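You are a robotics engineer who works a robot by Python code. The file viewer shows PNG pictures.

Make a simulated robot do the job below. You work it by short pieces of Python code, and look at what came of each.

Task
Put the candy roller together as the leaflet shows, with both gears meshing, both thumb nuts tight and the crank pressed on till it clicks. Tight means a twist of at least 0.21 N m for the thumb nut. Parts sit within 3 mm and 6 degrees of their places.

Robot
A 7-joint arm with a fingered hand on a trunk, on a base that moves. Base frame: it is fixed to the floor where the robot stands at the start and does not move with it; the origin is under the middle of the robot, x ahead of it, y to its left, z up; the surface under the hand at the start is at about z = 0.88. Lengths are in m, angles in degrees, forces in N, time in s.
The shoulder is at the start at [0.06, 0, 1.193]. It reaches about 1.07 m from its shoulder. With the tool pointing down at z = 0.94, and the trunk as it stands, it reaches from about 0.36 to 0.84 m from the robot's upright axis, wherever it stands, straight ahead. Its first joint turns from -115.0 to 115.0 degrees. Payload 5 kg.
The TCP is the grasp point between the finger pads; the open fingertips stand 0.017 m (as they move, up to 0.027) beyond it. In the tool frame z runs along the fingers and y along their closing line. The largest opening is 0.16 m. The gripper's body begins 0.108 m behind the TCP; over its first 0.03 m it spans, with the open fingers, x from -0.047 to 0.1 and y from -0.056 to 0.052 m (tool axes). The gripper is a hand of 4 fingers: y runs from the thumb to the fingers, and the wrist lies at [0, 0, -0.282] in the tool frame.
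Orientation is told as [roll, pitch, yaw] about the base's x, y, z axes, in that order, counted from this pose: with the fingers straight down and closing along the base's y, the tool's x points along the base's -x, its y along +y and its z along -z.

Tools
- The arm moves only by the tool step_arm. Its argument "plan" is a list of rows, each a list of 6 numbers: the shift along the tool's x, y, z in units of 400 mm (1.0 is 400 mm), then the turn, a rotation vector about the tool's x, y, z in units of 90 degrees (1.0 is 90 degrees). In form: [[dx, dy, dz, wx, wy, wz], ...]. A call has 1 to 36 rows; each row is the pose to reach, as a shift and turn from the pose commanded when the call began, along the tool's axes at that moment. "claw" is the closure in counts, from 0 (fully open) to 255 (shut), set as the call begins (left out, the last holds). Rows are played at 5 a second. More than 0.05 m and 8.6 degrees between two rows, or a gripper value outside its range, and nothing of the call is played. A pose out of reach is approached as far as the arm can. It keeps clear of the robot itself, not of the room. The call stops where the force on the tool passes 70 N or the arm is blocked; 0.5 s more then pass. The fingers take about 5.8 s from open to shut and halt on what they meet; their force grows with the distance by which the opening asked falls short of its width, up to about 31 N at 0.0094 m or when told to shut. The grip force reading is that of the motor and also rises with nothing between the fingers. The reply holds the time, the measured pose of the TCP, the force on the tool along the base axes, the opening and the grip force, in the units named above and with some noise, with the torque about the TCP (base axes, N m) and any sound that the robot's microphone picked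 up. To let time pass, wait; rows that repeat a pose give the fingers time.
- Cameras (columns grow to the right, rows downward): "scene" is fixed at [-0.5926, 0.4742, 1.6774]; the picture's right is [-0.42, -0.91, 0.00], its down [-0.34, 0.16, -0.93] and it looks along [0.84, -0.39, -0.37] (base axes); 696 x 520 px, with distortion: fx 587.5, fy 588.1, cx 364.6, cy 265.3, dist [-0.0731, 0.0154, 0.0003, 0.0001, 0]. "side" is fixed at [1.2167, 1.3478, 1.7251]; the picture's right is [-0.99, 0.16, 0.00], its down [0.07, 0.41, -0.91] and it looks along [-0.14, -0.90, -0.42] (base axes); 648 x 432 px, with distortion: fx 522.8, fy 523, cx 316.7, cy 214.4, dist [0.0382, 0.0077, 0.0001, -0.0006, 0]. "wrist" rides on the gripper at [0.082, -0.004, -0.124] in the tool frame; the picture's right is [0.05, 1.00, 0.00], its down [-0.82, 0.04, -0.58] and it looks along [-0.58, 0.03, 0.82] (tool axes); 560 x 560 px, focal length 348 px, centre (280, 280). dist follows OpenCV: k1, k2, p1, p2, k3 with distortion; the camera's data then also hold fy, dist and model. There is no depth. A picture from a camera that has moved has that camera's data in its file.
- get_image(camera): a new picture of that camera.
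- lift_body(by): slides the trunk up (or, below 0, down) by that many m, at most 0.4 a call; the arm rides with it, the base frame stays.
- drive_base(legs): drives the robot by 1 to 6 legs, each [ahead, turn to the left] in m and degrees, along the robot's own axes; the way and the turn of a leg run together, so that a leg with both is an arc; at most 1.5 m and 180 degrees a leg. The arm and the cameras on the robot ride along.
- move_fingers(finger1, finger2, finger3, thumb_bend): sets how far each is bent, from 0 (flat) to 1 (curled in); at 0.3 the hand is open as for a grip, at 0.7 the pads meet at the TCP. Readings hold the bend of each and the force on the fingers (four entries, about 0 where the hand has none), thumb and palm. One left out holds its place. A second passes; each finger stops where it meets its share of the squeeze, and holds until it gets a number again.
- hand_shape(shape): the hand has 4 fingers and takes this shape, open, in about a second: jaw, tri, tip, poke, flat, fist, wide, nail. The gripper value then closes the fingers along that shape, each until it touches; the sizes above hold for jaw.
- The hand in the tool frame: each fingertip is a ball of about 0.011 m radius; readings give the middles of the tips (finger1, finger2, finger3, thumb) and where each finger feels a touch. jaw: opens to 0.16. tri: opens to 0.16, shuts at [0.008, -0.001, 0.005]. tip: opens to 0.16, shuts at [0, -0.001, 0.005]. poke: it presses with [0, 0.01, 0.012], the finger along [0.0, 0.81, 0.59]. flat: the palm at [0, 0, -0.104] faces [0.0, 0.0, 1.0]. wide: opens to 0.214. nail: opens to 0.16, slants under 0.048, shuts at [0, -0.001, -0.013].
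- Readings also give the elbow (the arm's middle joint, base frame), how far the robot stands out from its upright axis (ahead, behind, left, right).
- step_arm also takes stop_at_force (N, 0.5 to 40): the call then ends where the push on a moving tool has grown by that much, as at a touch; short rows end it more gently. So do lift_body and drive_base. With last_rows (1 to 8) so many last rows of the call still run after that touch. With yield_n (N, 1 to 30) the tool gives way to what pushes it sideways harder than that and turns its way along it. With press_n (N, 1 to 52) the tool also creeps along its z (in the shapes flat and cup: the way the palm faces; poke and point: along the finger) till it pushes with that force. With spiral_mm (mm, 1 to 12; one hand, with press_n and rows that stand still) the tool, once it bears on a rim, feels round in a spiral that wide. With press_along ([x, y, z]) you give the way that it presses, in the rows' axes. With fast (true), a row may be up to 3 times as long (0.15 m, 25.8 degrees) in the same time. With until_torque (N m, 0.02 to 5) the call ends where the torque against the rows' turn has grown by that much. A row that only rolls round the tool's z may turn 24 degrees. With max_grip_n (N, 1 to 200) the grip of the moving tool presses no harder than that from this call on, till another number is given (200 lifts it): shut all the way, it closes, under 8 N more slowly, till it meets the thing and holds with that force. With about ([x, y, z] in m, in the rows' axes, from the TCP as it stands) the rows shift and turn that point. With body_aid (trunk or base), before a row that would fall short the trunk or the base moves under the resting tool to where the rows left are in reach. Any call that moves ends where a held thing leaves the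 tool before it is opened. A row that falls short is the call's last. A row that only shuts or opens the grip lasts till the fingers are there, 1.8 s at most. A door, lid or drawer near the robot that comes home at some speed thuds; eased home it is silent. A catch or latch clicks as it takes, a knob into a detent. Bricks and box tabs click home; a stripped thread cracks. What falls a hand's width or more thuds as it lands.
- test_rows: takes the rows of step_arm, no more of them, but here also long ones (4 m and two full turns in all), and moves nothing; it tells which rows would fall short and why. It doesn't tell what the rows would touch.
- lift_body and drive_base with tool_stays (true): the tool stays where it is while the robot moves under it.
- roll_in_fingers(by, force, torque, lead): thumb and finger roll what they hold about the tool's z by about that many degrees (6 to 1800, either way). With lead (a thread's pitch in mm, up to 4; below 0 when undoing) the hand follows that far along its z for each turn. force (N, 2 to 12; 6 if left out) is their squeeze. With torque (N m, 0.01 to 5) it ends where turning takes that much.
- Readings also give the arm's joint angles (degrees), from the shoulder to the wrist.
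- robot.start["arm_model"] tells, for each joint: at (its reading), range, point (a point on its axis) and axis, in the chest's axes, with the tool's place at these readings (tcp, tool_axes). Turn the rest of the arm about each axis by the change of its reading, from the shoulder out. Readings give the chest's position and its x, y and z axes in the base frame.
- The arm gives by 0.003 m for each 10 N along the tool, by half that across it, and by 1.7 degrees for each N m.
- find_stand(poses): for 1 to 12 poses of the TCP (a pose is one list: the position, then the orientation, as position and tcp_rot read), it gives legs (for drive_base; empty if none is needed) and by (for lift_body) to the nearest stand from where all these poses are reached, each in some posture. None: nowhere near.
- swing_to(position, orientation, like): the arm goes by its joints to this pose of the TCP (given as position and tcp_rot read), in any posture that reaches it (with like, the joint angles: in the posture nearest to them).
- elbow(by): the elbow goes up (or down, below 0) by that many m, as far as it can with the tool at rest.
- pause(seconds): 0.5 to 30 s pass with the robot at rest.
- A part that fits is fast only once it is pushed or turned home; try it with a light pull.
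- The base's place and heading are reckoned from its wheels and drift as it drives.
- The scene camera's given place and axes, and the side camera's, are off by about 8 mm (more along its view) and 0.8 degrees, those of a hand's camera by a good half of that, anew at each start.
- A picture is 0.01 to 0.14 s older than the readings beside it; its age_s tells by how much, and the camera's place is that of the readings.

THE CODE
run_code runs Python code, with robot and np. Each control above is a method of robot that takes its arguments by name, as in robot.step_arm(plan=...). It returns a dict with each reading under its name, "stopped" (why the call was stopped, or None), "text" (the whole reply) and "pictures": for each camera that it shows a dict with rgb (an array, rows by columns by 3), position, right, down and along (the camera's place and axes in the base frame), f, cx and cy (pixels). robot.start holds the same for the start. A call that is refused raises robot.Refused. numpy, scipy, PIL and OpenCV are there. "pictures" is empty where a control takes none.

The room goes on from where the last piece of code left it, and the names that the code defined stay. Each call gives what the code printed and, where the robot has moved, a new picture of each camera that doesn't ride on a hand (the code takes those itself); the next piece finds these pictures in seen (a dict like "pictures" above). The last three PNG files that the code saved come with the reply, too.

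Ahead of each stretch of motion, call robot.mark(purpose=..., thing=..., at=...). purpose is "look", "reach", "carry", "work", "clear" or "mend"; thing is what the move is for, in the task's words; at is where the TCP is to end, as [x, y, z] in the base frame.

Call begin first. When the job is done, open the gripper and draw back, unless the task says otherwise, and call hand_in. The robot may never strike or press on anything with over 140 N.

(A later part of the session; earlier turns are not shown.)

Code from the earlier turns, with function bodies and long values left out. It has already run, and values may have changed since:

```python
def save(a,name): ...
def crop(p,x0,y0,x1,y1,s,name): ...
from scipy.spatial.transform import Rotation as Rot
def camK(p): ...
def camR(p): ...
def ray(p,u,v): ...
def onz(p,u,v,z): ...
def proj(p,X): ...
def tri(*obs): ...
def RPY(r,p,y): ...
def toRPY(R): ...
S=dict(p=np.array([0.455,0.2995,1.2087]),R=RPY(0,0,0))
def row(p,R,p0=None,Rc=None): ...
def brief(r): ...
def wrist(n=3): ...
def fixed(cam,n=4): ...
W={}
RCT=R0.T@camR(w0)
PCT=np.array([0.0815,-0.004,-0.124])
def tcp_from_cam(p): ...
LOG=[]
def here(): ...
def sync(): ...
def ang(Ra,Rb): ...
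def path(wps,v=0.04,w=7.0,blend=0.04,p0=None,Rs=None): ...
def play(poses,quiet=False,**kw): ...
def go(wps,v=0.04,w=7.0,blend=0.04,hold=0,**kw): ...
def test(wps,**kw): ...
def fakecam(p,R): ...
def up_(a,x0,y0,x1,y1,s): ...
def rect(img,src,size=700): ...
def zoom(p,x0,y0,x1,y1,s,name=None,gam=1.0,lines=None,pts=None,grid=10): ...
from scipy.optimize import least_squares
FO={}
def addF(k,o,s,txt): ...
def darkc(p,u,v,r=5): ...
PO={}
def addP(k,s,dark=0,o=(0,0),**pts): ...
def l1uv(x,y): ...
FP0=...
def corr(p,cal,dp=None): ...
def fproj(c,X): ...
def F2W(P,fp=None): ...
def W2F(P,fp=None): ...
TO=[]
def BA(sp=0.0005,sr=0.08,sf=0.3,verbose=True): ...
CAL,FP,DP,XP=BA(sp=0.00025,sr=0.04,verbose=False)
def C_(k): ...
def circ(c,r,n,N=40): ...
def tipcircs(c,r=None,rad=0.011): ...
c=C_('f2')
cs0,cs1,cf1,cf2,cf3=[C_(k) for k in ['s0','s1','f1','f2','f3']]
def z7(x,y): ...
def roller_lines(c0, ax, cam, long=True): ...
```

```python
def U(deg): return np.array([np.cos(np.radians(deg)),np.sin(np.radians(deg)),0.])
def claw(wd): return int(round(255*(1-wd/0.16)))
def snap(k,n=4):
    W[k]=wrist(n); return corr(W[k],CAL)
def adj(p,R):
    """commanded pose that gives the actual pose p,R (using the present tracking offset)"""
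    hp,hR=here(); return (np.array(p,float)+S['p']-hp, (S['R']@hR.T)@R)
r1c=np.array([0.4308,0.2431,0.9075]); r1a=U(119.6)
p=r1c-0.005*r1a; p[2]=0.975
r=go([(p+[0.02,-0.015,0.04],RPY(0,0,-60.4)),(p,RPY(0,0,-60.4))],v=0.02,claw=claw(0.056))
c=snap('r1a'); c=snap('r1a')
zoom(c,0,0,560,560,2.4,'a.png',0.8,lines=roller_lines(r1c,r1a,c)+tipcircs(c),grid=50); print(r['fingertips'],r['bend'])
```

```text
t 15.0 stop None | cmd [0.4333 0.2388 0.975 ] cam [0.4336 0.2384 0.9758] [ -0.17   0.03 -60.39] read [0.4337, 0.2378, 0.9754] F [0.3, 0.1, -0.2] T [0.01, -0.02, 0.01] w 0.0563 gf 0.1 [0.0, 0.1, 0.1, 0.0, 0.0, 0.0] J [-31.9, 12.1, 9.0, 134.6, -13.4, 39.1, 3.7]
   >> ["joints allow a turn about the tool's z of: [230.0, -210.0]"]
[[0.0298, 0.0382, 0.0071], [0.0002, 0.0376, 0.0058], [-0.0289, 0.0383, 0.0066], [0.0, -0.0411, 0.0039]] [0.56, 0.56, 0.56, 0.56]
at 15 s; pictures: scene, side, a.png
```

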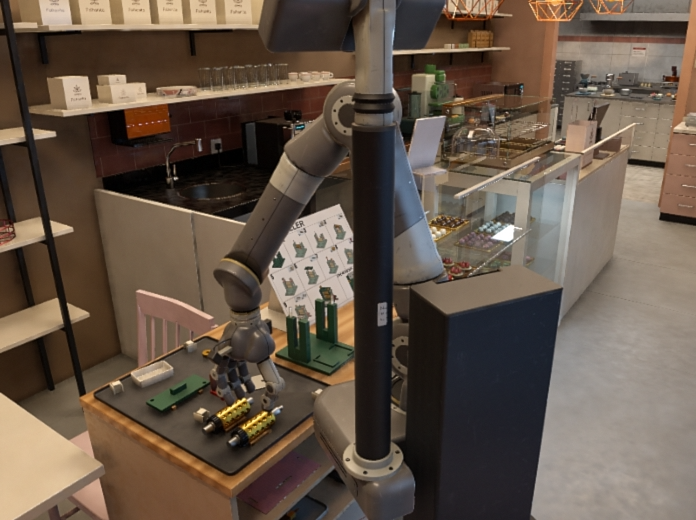

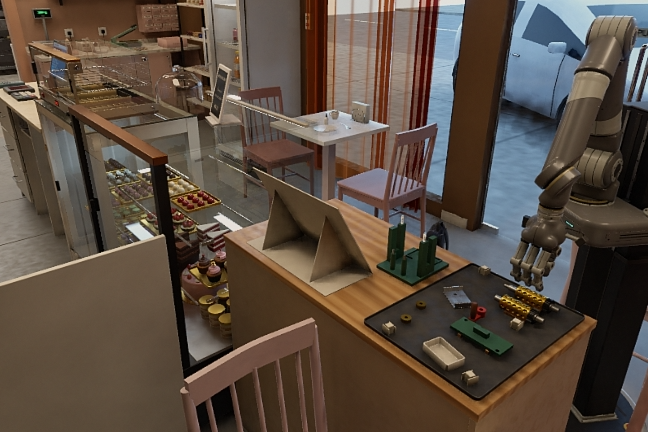

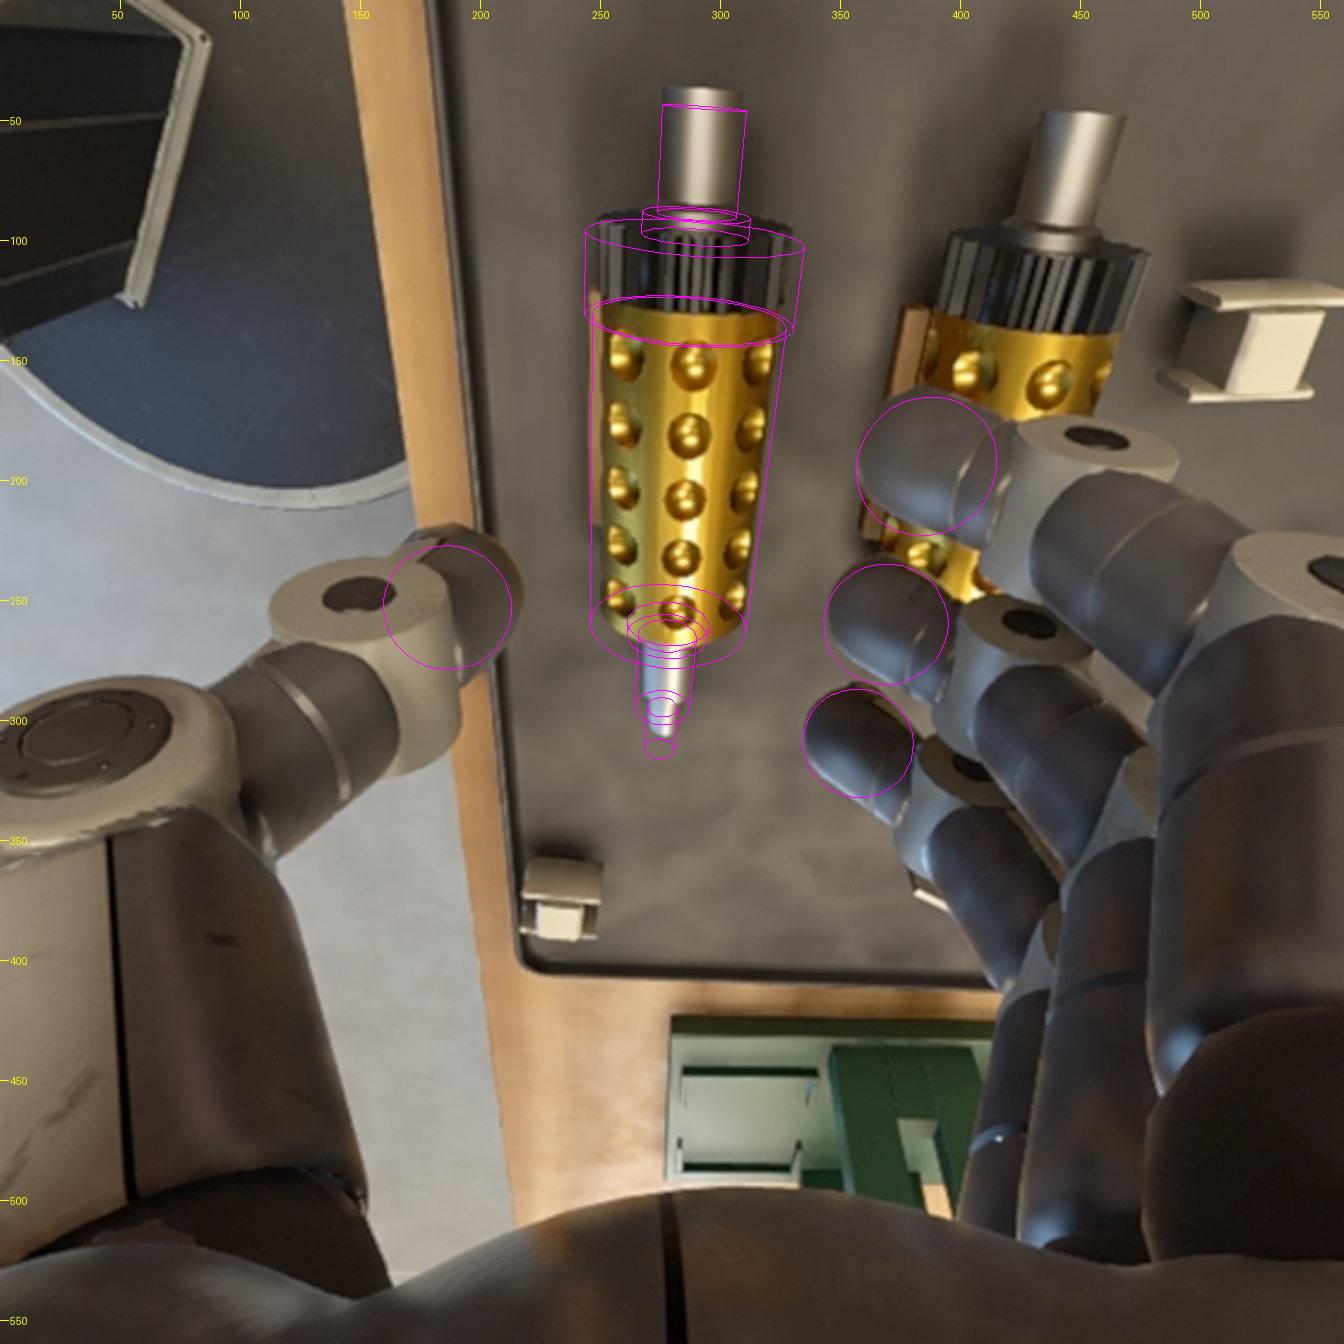

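```python
def toolpt(c,u,v,axis,val):
    o,d=ray(c,u,v); o=c['R'].T@(o-c['tcp']); d=c['R'].T@d; return o+d*(val-o[axis])/d[axis]
cr=corr(W['r1a'],CAL)
for hw in [0.012,0.014,0.016]:
    print(hw,'f1',toolpt(cr,457,182.5,0,.03+hw),'f2',toolpt(cr,428.5,260,0,hw),'f3',toolpt(cr,406,319,0,hw-.03),'f1mid',toolpt(cr,563,239,0,.03+hw),'th',toolpt(cr,149.5,248,0,hw+.002),toolpt(cr,27,304,0,hw+.002))
zoom(cr,225,20,375,320,4.6,'a.png',0.7)
zoom(cr,370,30,560,190,6,'b.png',0.6)
```

```text
0.012 f1 [ 0.042   0.0553 -0.0097] f2 [ 0.012   0.0547 -0.0108] f3 [-0.018   0.0542 -0.0111] f1mid [ 0.042   0.0664 -0.0471] th [ 0.014  -0.0486 -0.0162] [ 0.014  -0.0721 -0.049 ]
0.014 f1 [ 0.044   0.052  -0.0157] f2 [ 0.014   0.0529 -0.0141] f3 [-0.016   0.053  -0.0134] f1mid [ 0.044   0.0625 -0.0511] th [ 0.016  -0.0473 -0.0195] [ 0.016  -0.0701 -0.0513]
0.016 f1 [ 0.046   0.0488 -0.0217] f2 [ 0.016   0.0511 -0.0175] f3 [-0.014   0.0517 -0.0157] f1mid [ 0.046   0.0587 -0.0551] th [ 0.018  -0.046  -0.0227] [ 0.018  -0.0681 -0.0536]
at 15 s; pictures: a.png, b.png
```

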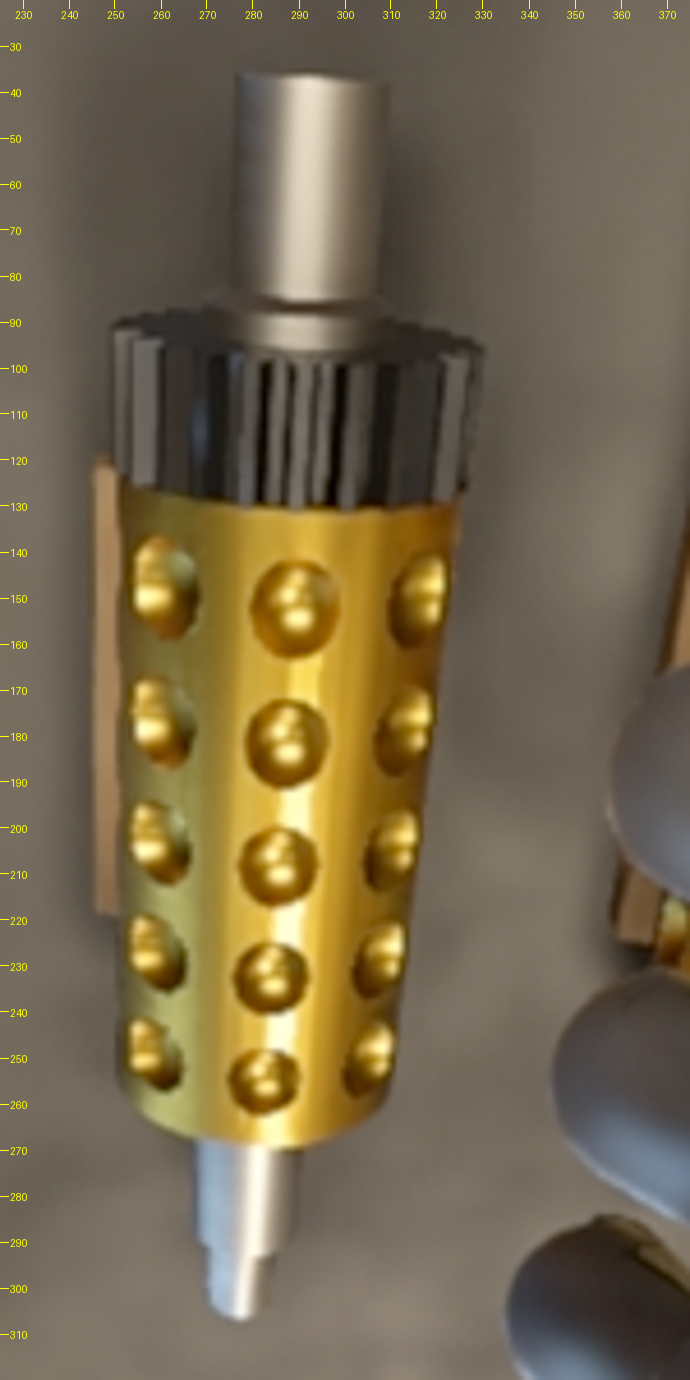

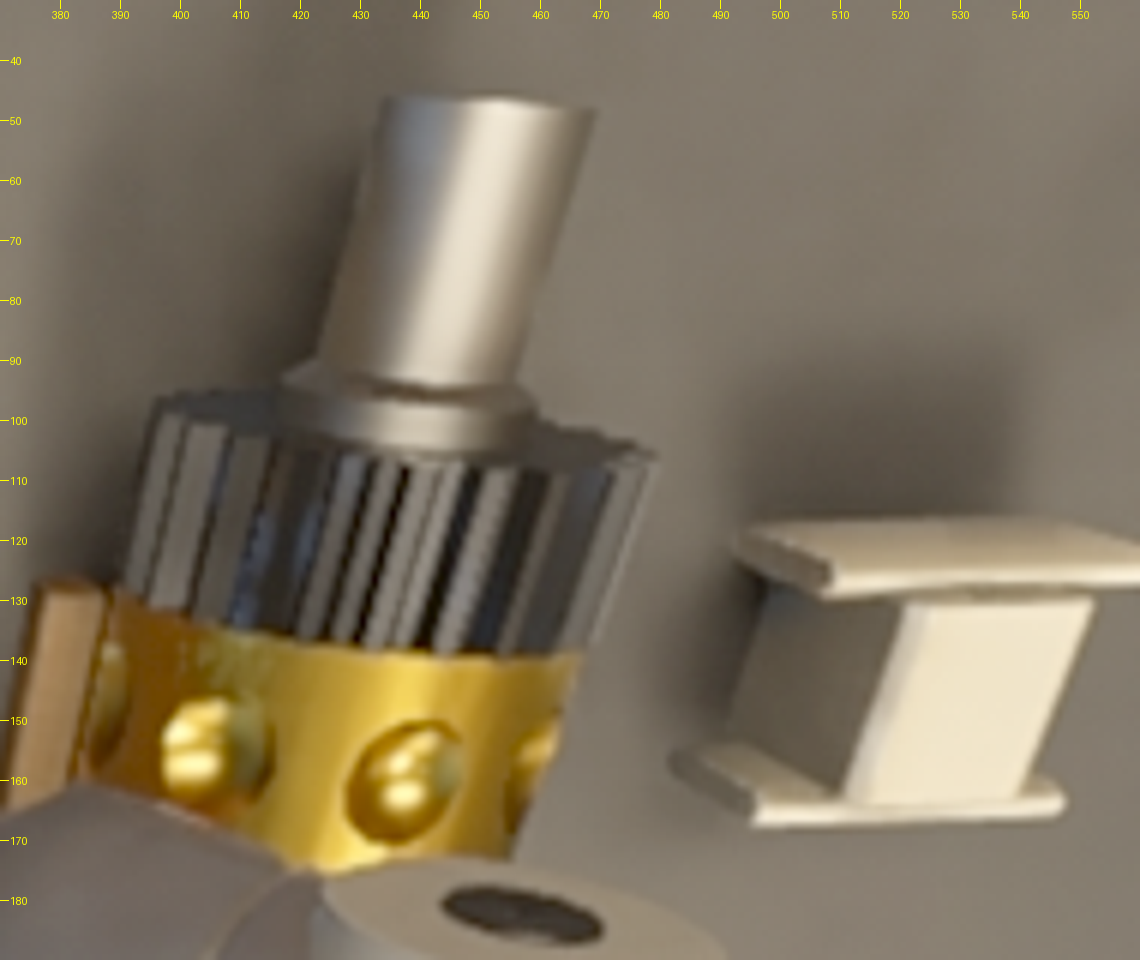

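```python
def za(x,y): return (225+x/4.6,20+y/4.6)
D=[tri((cr,*za(*a)),(cs0,*z7(*b))) for a,b in zip([(295,609),(286,744),(278,866),(271,978),(264,1081)],[(697,321),(610,372),(524,423),(440,472),(358,521)])]
for d in D: print(d)
def linedist(c,uv,c0,ax):
    o,d=ray(c,*uv); n=np.cross(d,ax); return abs((c0-o)@n/np.linalg.norm(n))
sil=[(cr,za(122,500),0),(cr,za(117,1070),0),(cr,za(462,510),0),(cr,za(392,1095),0),(cr,za(111,330),1),(cr,za(485,350),1),(cr,za(236,75),2),(cr,za(232,285),2),(cr,za(391,82),2),(cr,za(378,295),2),(cr,za(196,1150),2),(cr,za(303,1155),2),
     (cf3,(190+122/8,300/8),2),(cf3,(190+277/8,330/8),2),(cf3,(190+152/8,440/8),3),(cf3,(190+239/8,440/8),3),(cr,za(206,1270),3),(cr,za(270,1275),3),(cs0,z7(255,405),0),(cs0,z7(400,640),0),(cs1,(140+430/7,177/7),0),(cr,za(200,300),4),(cr,za(400,315),4)]
def f(x):
    ax=U(x[2]); c0=r1c+x[0]*U(29.6); c0[2]=x[1]
    return [1e3*(linedist(c,uv,c0,ax)-x[3+i]) for c,uv,i in sil]+[1e3*(d[0][2]-x[1]-x[3])*0.2 for d in D]
so=least_squares(f,[0,.9075,119.6,.019,.02,.008,.0045,.01]); print(so.x,so.fun.round(2))
x=so.x; r1a=U(x[2]); c0=r1c+x[0]*U(29.6); c0[2]=x[1]
for n,uv,rr in [('jend',(310,74),x[5]),('collar',(300,318),x[7]),('col/j',(303,303),x[5]),('gearout',(295,362),x[4]),('gearin',(290,508),x[4]),('barrelend',(255,1146),x[3]),('shoulder',(243,1256),x[5]),('tip',(236,1319),x[6]*.8)]:
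    print(n,(onz(cr,*za(*uv),c0[2]+rr)-c0)@r1a)
print('f3',[(onz(cf3,u,v,c0[2]+rr)-c0)@r1a for u,v,rr in [(215,43,.0075),(215,67,.003),(215,2.5,.0105)]],c0)
```

```text
(array([0.4211, 0.263 , 0.9104]), [0.0002, 0.0002])
(array([0.4284, 0.2502, 0.9135]), [0.0002, 0.0002])
(array([0.436 , 0.2371, 0.9145]), [0.0002, 0.0002])
(array([0.4434, 0.2241, 0.9156]), [0.0003, 0.0003])
(array([0.4509, 0.2112, 0.9166]), [0.0002, 0.0002])
[  0.0004   0.8996 119.6913   0.0196   0.0206   0.0078   0.0046   0.011 ] [-0.2  -0.44  0.55  1.31  0.21 -0.21  0.55 -0.03 -0.34  0.35 -0.6   1.09  0.4  -1.42  0.9  -1.81  0.07  0.84 -0.56  0.52 -0.16  0.22 -0.22 -1.76
 -1.13 -0.95 -0.72 -0.52]
jend 0.07225119774891445
collar 0.05152320586684004
col/j 0.052551239620566334
gearout 0.04877694774127544
gearin 0.03504633838422149
barrelend -0.04644540801783745
shoulder -0.07453219244854135
tip -0.09047732682103536
f3 [np.float64(-0.07530923910829387), np.float64(-0.09127375901041239), np.float64(-0.05139087802991787)] [0.4311 0.2433 0.8996]
at 15 s; pictures: none, as the robot has not moved
```

```python
A1=tri((cr,375.8,127),(cs1,282.4,19),(cs0,278.1,118.6)); A2=tri((cr,359.8,224.8),(cs1,232.6,50.7),(cs0,*z7(590,748))); print(A1,A2)
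print('r2 gear end',tri((cr,451.5,47.3),(cs1,140+1326/7,150/7)))
print('r1 tip',tri((cr,*za(237,1296)),(cf3,214.2,66.3),(cs1,152,27.5)))
r2c=np.array([0.494,0.2802,0.901])
print((A1[0]-r2c)@U(30.3),(A2[0]-r2c)@U(30.3),(A1[0]-r2c)@U(120.3),(A2[0]-r2c)@U(120.3))
def zb(x,y): return (370+x/6,30+y/6)
def zs1(x,y): return (140+x/7,y/7)
for n,a,b in [('core',(912,602),(1238,620)),('core',(1094,598),(1287,722)),('core',(850,802),(1146,679)),('core',(1020,800),(1198,776)),('fl',(830,580),(1225,565)),('fl',(753,815),(1111,643)),('fl',(1064,803),(1201,816))]:
    print(n,tri((cr,*zb(*a)),(cs1,*zs1(*b))))
```

```text
(array([0.4604, 0.2956, 0.8829]), [0.001, 0.0008, 0.0008]) (array([0.4904, 0.2439, 0.888 ]), [0.0012, 0.0004, 0.0009])
r2 gear end (array([0.4594, 0.3421, 0.903 ]), [0.0006, 0.0006])
r1 tip (array([0.4755, 0.1638, 0.8975]), [0.0015, 0.0011, 0.0004])
-0.021241417382349186 -0.021379609467775902 0.030209487190805538 -0.02951196523819089
core (array([0.5184, 0.3371, 0.9042]), [0.001, 0.001])
core (array([0.5323, 0.3465, 0.9029]), [0.0007, 0.0007])
core (array([0.5272, 0.3232, 0.9067]), [0.0007, 0.0007])
core (array([0.5406, 0.3325, 0.9058]), [0.0002, 0.0002])
fl (array([0.5112, 0.3343, 0.9037]), [0.001, 0.001])
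fl (array([0.523 , 0.3177, 0.9035]), [0.0009, 0.0009])
fl (array([0.547 , 0.3345, 0.9024]), [0.0007, 0.0007])
at 15 s; pictures: none, as the robot has not moved
```

```python
zoom(cr,205,345,420,510,6,'a.png',0.7)
save(np.hstack([zoom(cf3,155,145,210,200,9),zoom(cs1,35,12,90,67,9),zoom(cf1,442,0,497,55,9)]),'b.png')
```

```text
at 15 s; pictures: a.png, b.png
```

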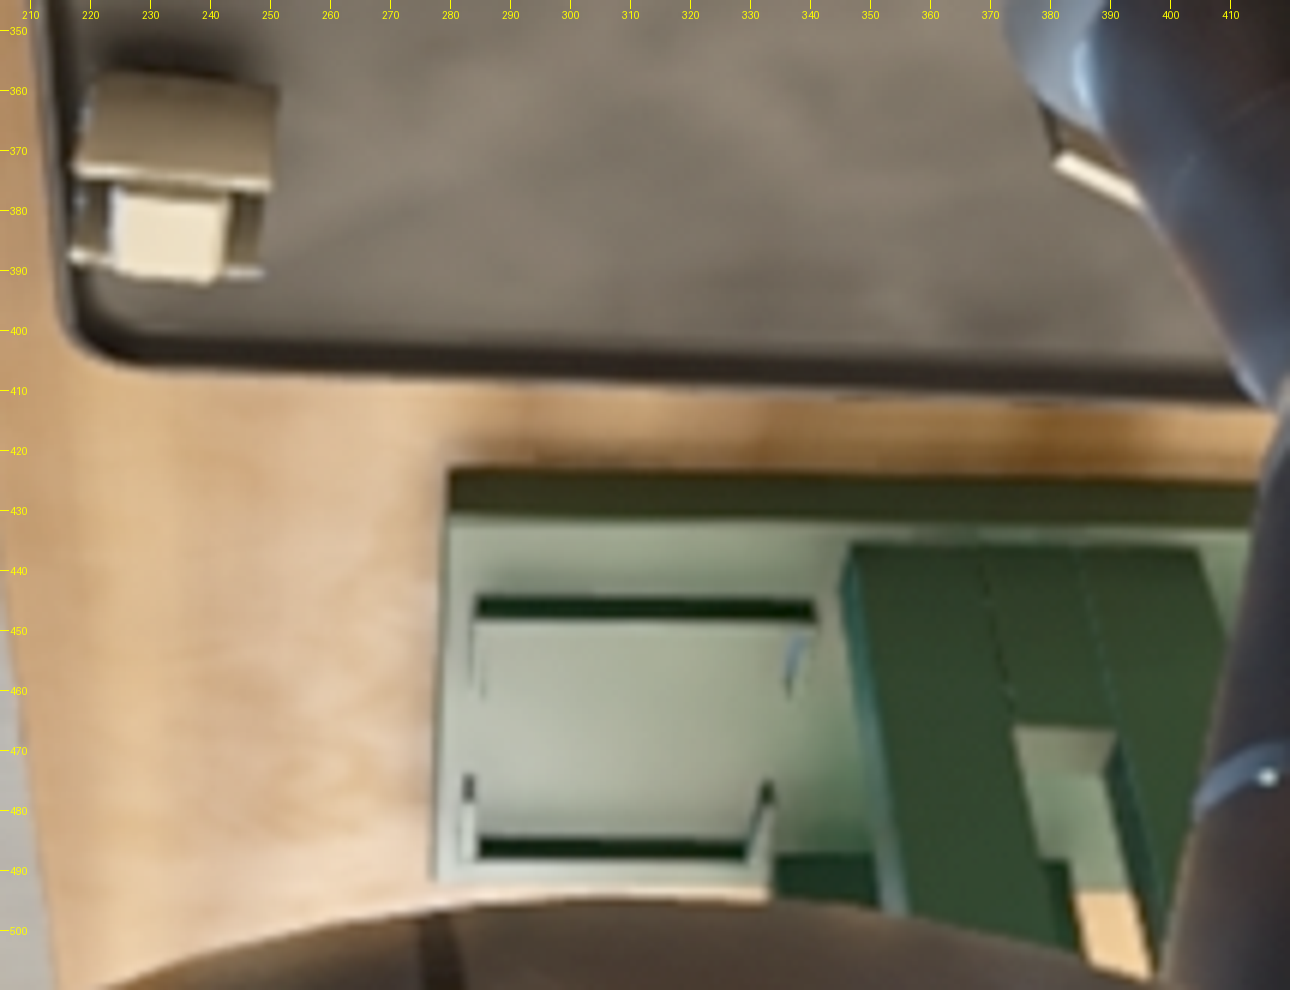

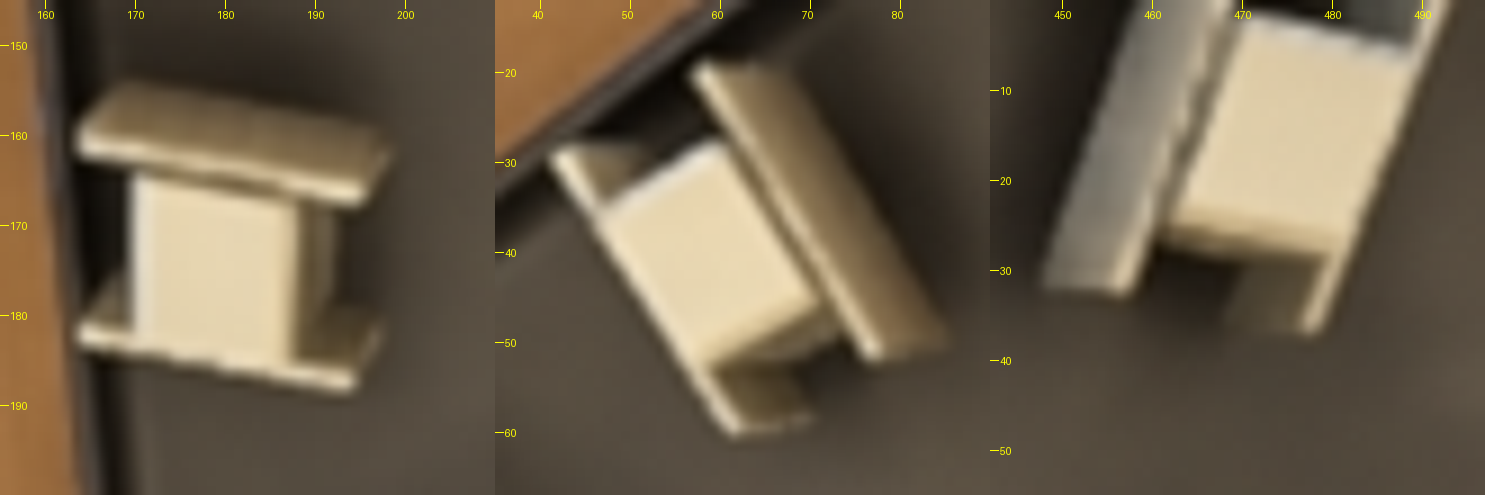

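```python
addF('r1a',(205,345),6,"a0,Bb,z0:448,467;a0,Bb,zb:447,516;a0,-Bb,zb:432,883;-A,Bo,zb:849,543;A,Bo,zb:1198,547;-s,Bo,zs:1013,725;s,Bo,zs:1119,727;-A,-Bi,zb:775,853")
addP('f3',9,o=(155,145),Aln=(78,145),Alf=(364,197),Arn=(77,335),Arf=(356,384))
addP('s1',9,o=(35,12),Aln=(205,65),Alf=(382,360),Arn=(63,151),Arf=(243,435))
addP('f1',9,o=(442,0),Arf=(129,294),Alf=(319,334))
addP('r1a',6,o=(205,345),Aln=(75,168),Alf=(272,184),Arn=(69,255),Arf=(264,273))
addP('r1a',6,o=(370,30),Bln=(830,580),Brn=(753,815),Brf=(1064,803),r2e=(489,104))
addP('s1',7,o=(140,0),Bln=(1225,565),Brn=(1111,643),Brf=(1201,816),r2e=(1326,150))
CAL2,FP2,DP2,XP2=BA(sp=0.0005,sr=0.08)
_=BA(sp=0.0005,sr=0.08,sf=10)
```

```text
cost 111.55269454845939 cal mm [-1.9195 -1.6535 -0.2346] deg [ 0.1149 -0.5076 -0.4193] df -0.043806917928853356 sd [0.6001 0.5423 2.0511] [0.0604 0.0683 0.1046]
{'cx': np.float64(0.7053), 'cy': np.float64(0.0039), 'th': np.float64(31.6745), 's': np.float64(0.0088), 'A': np.float64(0.0315), 'Bi': np.float64(0.0523), 'Bo': np.float64(0.0677), 'zt': np.float64(1.0084), 'zb': np.float64(0.8928), 'zs': np.float64(0.9248), 'z0': np.float64(0.8825), 'a0': np.float64(-0.1042), 'a1': np.float64(0.0736), 'Bb': np.float64(0.0712), 'sa': np.float64(0.021), 'sb': np.float64(0.0601), 'zst': np.float64(1.036), 'pa': np.float64(0.0557), 'pb': np.float64(0.0221), 'pc': np.float64(-0.0001), 'zp': np.float64(0.9601)}
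sd cx cy th [0.0005 0.0005 0.1111]
f1 [ 0.01 -0.23 -0.37] [-0.04  0.08 -0.03]
f2 [ 0.   -0.25 -0.23] [-0.09 -0.1  -0.01]
f3 [-0.25  0.99  0.14] [ 0.09 -0.01 -0.13]
l1 [-0.01  0.09 -0.18] [-0.05 -0.05  0.18]
r1a [ 0.11 -0.74  0.22] [-0.05  0.09  0.01]
s0 [-1.15  1.11 -0.07] [ 0.06  0.   -0.04]
s1 [0.16 0.25 0.44] [ 0.01 -0.02  0.02]
rms 0.31187363786932715 [('f3', 'a0,Bb,zb', array([-0.1,  1. ])), ('f3', '-s,Bi,zt', array([-0.9, -1. ])), ('f3', '-A,Bi,zt', array([-0.6, -1.1])), ('r1a', 'a0,Bb,zb', array([-0. ,  0.9])), ('f3', 'LBR', array([-0.3, -1.8]))]
{'ch1': [0.6242, 0.1678, 0.8863], 'ch2': [0.6243, 0.2118, 0.8863], 'n1': [0.7426, 0.2122, 0.8976], 'n2': [0.8023, 0.2665, 0.8976], 'bh1': [0.6534, 0.304, 0.9012], 'bh2': [0.6288, 0.4279, 0.9035], 'ck': [0.5948, 0.2678, 0.9022], 'LBL': [0.826, 0.0163, 0.8815], 'g1': [0.8842, -0.0765, 0.89], 'g2': [0.9209, -0.0546, 0.9653], 'LBR': [1.0363, -0.3458, 0.8868], 'Aln': [0.4743, 0.0735, 0.9047], 'Alf': [0.5004, 0.0855, 0.9043], 'Arn': [0.4828, 0.0552, 0.9045], 'Arf': [0.5089, 0.0673, 0.9046], 'Bln': [0.5118, 0.3343, 0.9045], 'Brn': [0.5234, 0.3176, 0.9046], 'Brf': [0.5477, 0.3342, 0.9032], 'r2e': [0.46, 0.342, 0.9036]}
cost 111.46617663719303 cal mm [-2.038  -1.6783  0.1265] deg [ 0.1149 -0.5097 -0.4234] df -0.35655070063699046 sd [0.6631 0.5451 2.224 ] [0.0605 0.0686 0.105 ]
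{'cx': np.float64(0.7053), 'cy': np.float64(0.0039), 'th': np.float64(31.6788), 's': np.float64(0.0088), 'A': np.float64(0.0315), 'Bi': np.float64(0.0523), 'Bo': np.float64(0.0677), 'zt': np.float64(1.0082), 'zb': np.float64(0.8926), 'zs': np.float64(0.9246), 'z0': np.float64(0.8824), 'a0': np.float64(-0.1043), 'a1': np.float64(0.0736), 'Bb': np.float64(0.0712), 'sa': np.float64(0.021), 'sb': np.float64(0.0601), 'zst': np.float64(1.0359), 'pa': np.float64(0.0557), 'pb': np.float64(0.0221), 'pc': np.float64(-0.0001), 'zp': np.float64(0.9599)}
sd cx cy th [0.0005 0.0005 0.1114]
f1 [-0.   -0.23 -0.37] [-0.04  0.07 -0.03]
f2 [-0.01 -0.24 -0.2 ] [-0.09 -0.1  -0.01]
f3 [-0.22  0.94  0.12] [ 0.09 -0.01 -0.13]
l1 [ 0.    0.09 -0.18] [-0.05 -0.05  0.18]
r1a [ 0.09 -0.73  0.23] [-0.04  0.1   0.  ]
s0 [-1.13  1.11 -0.15] [ 0.06  0.   -0.03]
s1 [0.17 0.25 0.42] [ 0.01 -0.02  0.01]
rms 0.31127745139110174 [('f3', 'a0,Bb,zb', array([-0.1,  1. ])), ('f3', '-s,Bi,zt', array([-0.9, -1. ])), ('f3', '-A,Bi,zt', array([-0.6, -1.1])), ('r1a', 'a0,Bb,zb', array([-0.,  1.])), ('f3', 'LBR', array([-0.3, -1.8]))]
{'ch1': [0.6242, 0.1678, 0.8862], 'ch2': [0.6242, 0.2118, 0.8862], 'n1': [0.7425, 0.2122, 0.8975], 'n2': [0.8022, 0.2665, 0.8976], 'bh1': [0.6534, 0.304, 0.9009], 'bh2': [0.6287, 0.428, 0.9033], 'ck': [0.5948, 0.2677, 0.9019], 'LBL': [0.826, 0.0163, 0.8814], 'g1': [0.8843, -0.0765, 0.8899], 'g2': [0.921, -0.0546, 0.9652], 'LBR': [1.0363, -0.3458, 0.8869], 'Aln': [0.4743, 0.0734, 0.9044], 'Alf': [0.5004, 0.0854, 0.9041], 'Arn': [0.4828, 0.0551, 0.9043], 'Arf': [0.5089, 0.0672, 0.9044], 'Bln': [0.5117, 0.3343, 0.9043], 'Brn': [0.5234, 0.3175, 0.9044], 'Brf': [0.5476, 0.3342, 0.903], 'r2e': [0.4599, 0.342, 0.9034]}
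at 15 s; pictures: none, as the robot has not moved
```

```python
CAL=(CAL+CAL2)/2; FP={k:(FP[k]+FP2[k])/2 for k in FP}; DP=DP2
def RA(ax,deg): return Rot.from_rotvec(np.array(ax,float)/np.linalg.norm(ax)*np.radians(deg)).as_matrix()
def roller_lines(c0,ax,cam,long=True):
    prof=[(-.075 if long else -.0705,-.0513,.0077),(-.0513,-.047,.011),(-.047,.034,.0194),(.034,.0475,.0204),(.0475,.0513,.011),(.0513,.0705,.0077)]
    if long: prof.append((-.091,-.075,.0045))
    L=[]
    for a,b,r in prof:
        L+= [circ(c0+a*ax,r,ax),circ(c0+b*ax,r,ax)]
        v=cam['position']-c0; v=v-(v@ax)*ax; d=np.linalg.norm(v); v/=d; u=np.cross(ax,v)
        for sg in (1,-1):
            o=r*(v*r/d+sg*u*np.sqrt(1-(r/d)**2)); L.append(np.array([c0+a*ax+o,c0+b*ax+o]))
    return L
print(here()[0],tcp_from_cam(W['r1a'])[0])
r1c=np.array([0.4307,0.2441,0.902]); r1a=U(119.7)
Rg=RA(r1a,-5)@RPY(0,0,-60.3); pg=r1c-Rg@np.array([0.003,-0.001,0.003])
robot.mark(purpose='reach',thing='lower roller (long shaft)',at=pg.tolist())
r=go([adj(pg+[0,0,0.035],Rg),adj(pg,Rg)],v=0.014,blend=0.01,claw=claw(0.048))
c=snap('r1b'); zoom(c,0,0,560,560,2.2,'a.png',0.8,lines=roller_lines(r1c,r1a,c)+tipcircs(c),grid=50)
if r['stopped'] is None and np.linalg.norm(r['ft_force'])<4:
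    r=play([(S['p'],S['R'])]*2,claw=255); print(r['fingertips'])
    c=snap('r1c'); zoom(c,0,0,560,560,2.2,'b.png',0.8,lines=roller_lines(r1c,r1a,c)+tipcircs(c),grid=50)
```

```text
[0.4336 0.2384 0.9758] [0.4336 0.2384 0.9758]
t 16.9 stop None | cmd [0.4325 0.2422 0.9043] cam [0.4323 0.2411 0.9073] [  5.31   0.02 -60.39] read [0.4319, 0.2414, 0.9059] F [0.4, -1.7, 5.5] T [-0.05, 0.1, 0.03] w 0.0478 gf 0.0 [0.6, 0.4, 0.1, 0.0, 3.9, 0.0] J [-37.1, 20.4, 4.9, 139.6, -15.1, 17.5, 17.9]
   >> ['touch: [[0.0303, 0.0601, -0.0038], [0.0004, 0.0602, -0.0046], -, [0.0003, -0.0404, 0.018]]', "joints allow a turn about the tool's z of: [240.0, -230.0]"]
at 17 s; pictures: scene, side, a.png
```

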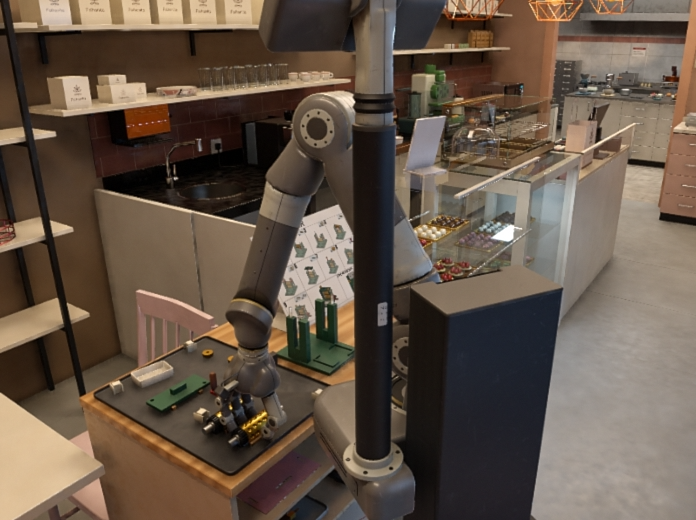

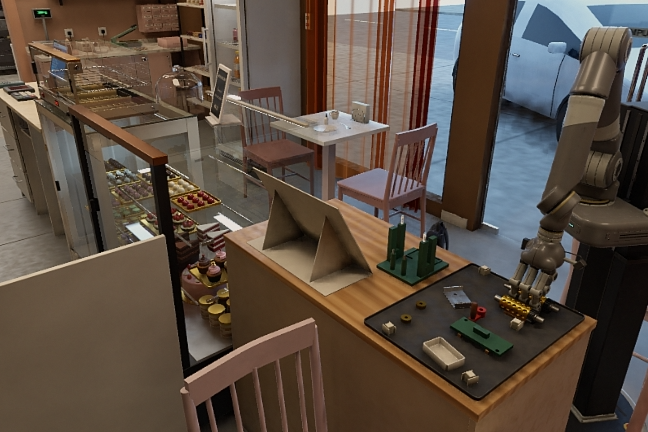

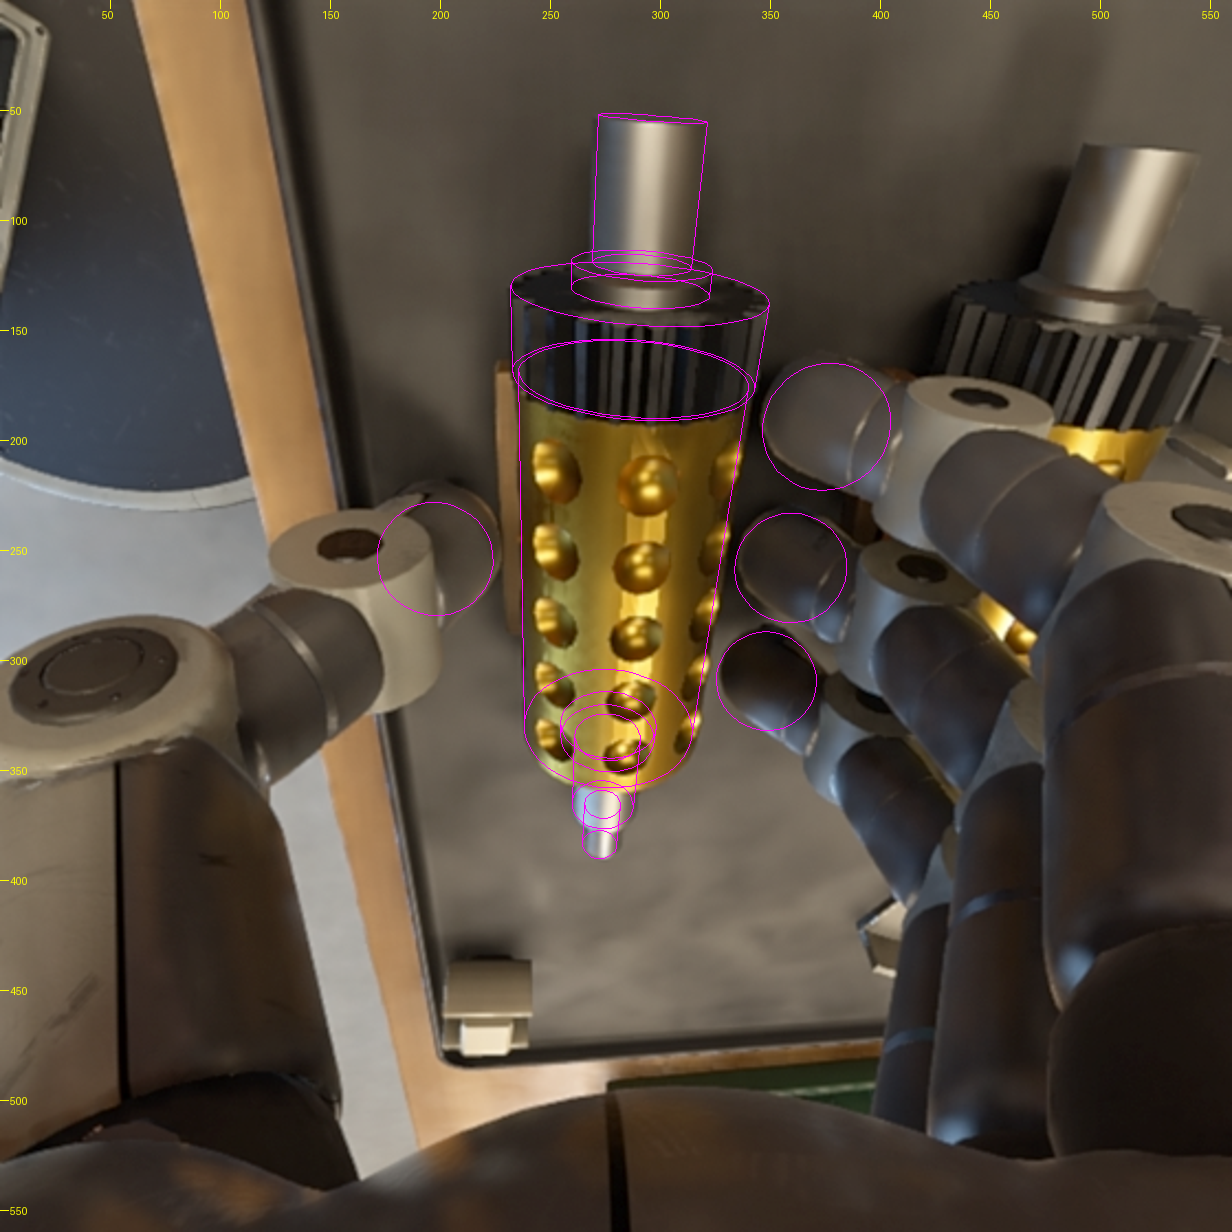

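```python
r=play([(S['p']+[0,0,0.0022],S['R'])]*4,claw=255); print(r['fingertips'])
c=snap('r1c'); zoom(c,100,30,460,420,3.2,'b.png',0.8,lines=roller_lines(r1c,r1a,c)+tipcircs(c),grid=50)
```

```text
t 18.7 stop None | cmd [0.4325 0.2422 0.9065] cam [0.4341 0.2432 0.9057] [  5.21  -0.02 -60.35] read [0.4328, 0.2416, 0.9059] F [1.4, 2.3, 0.8] T [0.01, -0.01, 0.01] w 0.0351 gf 31.2 [9.7, 9.6, 9.5, 0.1, 27.4, 0.0] J [-37.1, 20.4, 5.0, 139.4, -15.2, 17.8, 17.8]
   >> ['mean force: [0.65, 0.37, 0.06]', 'touch: [[0.0304, 0.0157, 0.0051], [0.0007, 0.0159, 0.0048], [-0.0299, 0.0168, 0.0049], [0.0005, -0.0228, 0.003]]', "joints allow a turn about the tool's z of: [240.0, -230.0]"]
[[0.0306, 0.0242, 0.0058], [0.0004, 0.0234, 0.0062], [-0.0293, 0.0238, 0.0062], [0.0001, -0.0318, 0.0027]]
at 19 s; pictures: scene, side, b.png
```

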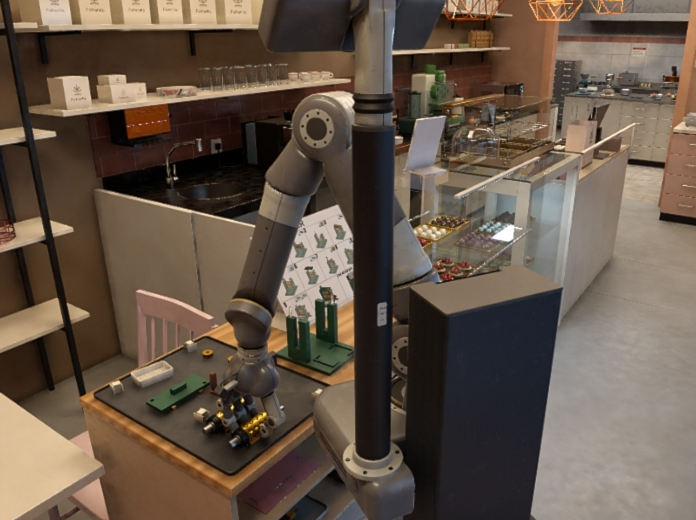

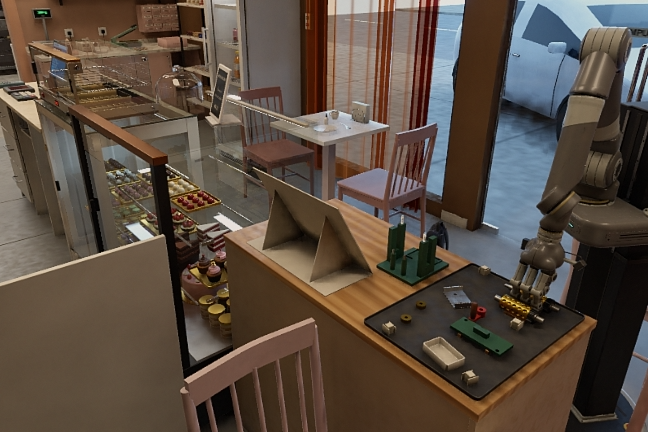

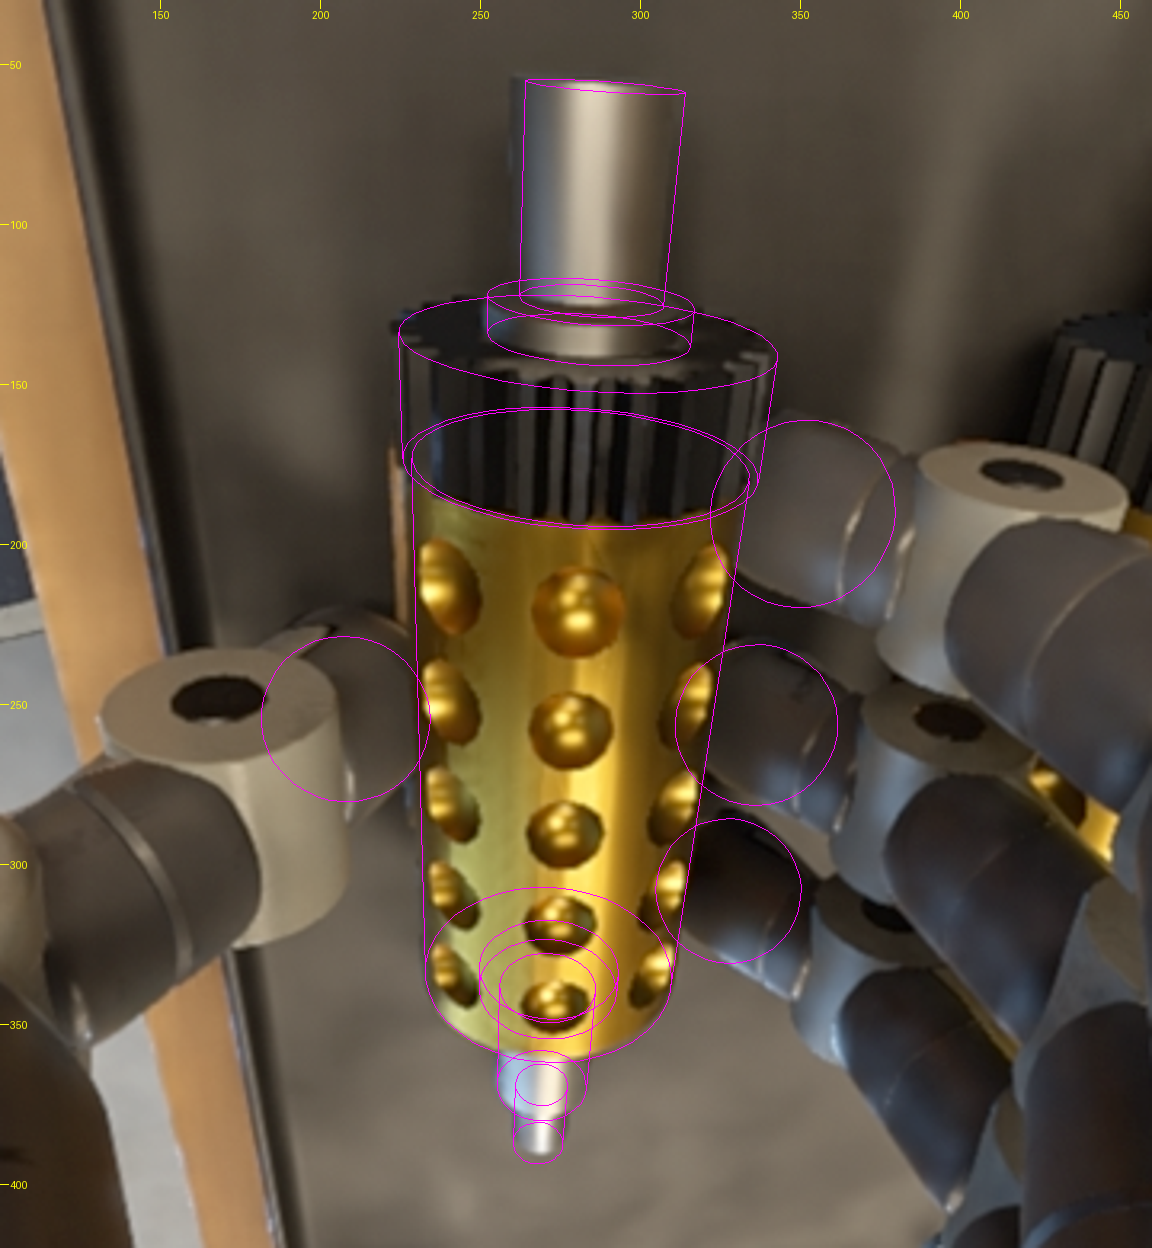

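```python
dz=0.0018
CAL[2]-=dz
for k in ['zt','zb','zs','z0','zst','zp']: FP[k]+=dz
BIAS=np.array([0.0007,0,0.0001])
ea=U(FP['th']); eb=U(FP['th']+90)
ct=np.array([0.0035,-0.0034,0.0027])
def roller_pose(z,tilt,da=0,db=0):
    R=RA(eb,-tilt)@RPY(0,0,FP['th']-90); return F2W([da,db,z])-R@ct-BIAS,R
ph,Rh=roller_pose(FP['zt']+0.028,8)
robot.mark(purpose='carry',thing='lower roller (long shaft)',at=roller_pose(FP['zs']+0.008,28)[0].tolist())
p0=S['p'].copy()
wps=[(p0+[0,0,0.09],S['R']),(F2W([-0.09,0.10,1.075]),Rh),(ph+[0,0,0.042],Rh),(ph,Rh)]
print(test(wps))
r=go(wps,v=0.03,blend=0.025)
c=snap('r1d'); zoom(c,0,0,560,560,2.2,'a.png',0.8,grid=50)
```

```text
every row is in reach
fingertips at the last pose, as now bent (base frame): [[0.715, 0.041, 1.038], [0.731, 0.016, 1.038], [0.747, -0.01, 1.038], [0.683, -0.014, 1.033]]
t 20.2 stop stopped in row 6: the held thing left the tool; the commanded pose is now the measured one | cmd [0.7089 0.0026 1.0408] cam [0.462  0.2022 1.0153] [  5.74   0.28 -59.91] read [0.4622, 0.2011, 1.0137] F [0.8, -0.3, -0.8] T [0.03, -0.03, 0.0] w 0.0093 gf 0.1 [0.0, 0.0, 0.0, 0.1, 0.0, 0.0] J [-26.7, 3.7, 6.7, 137.8, -10.6, 38.1, -6.0]
   >> ["joints allow a turn about the tool's z of: [180.0, -170.0]", 'stopped in row 6: the held thing left the tool; the commanded pose is now the measured one']
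at 20 s; pictures: scene, side, a.png
```

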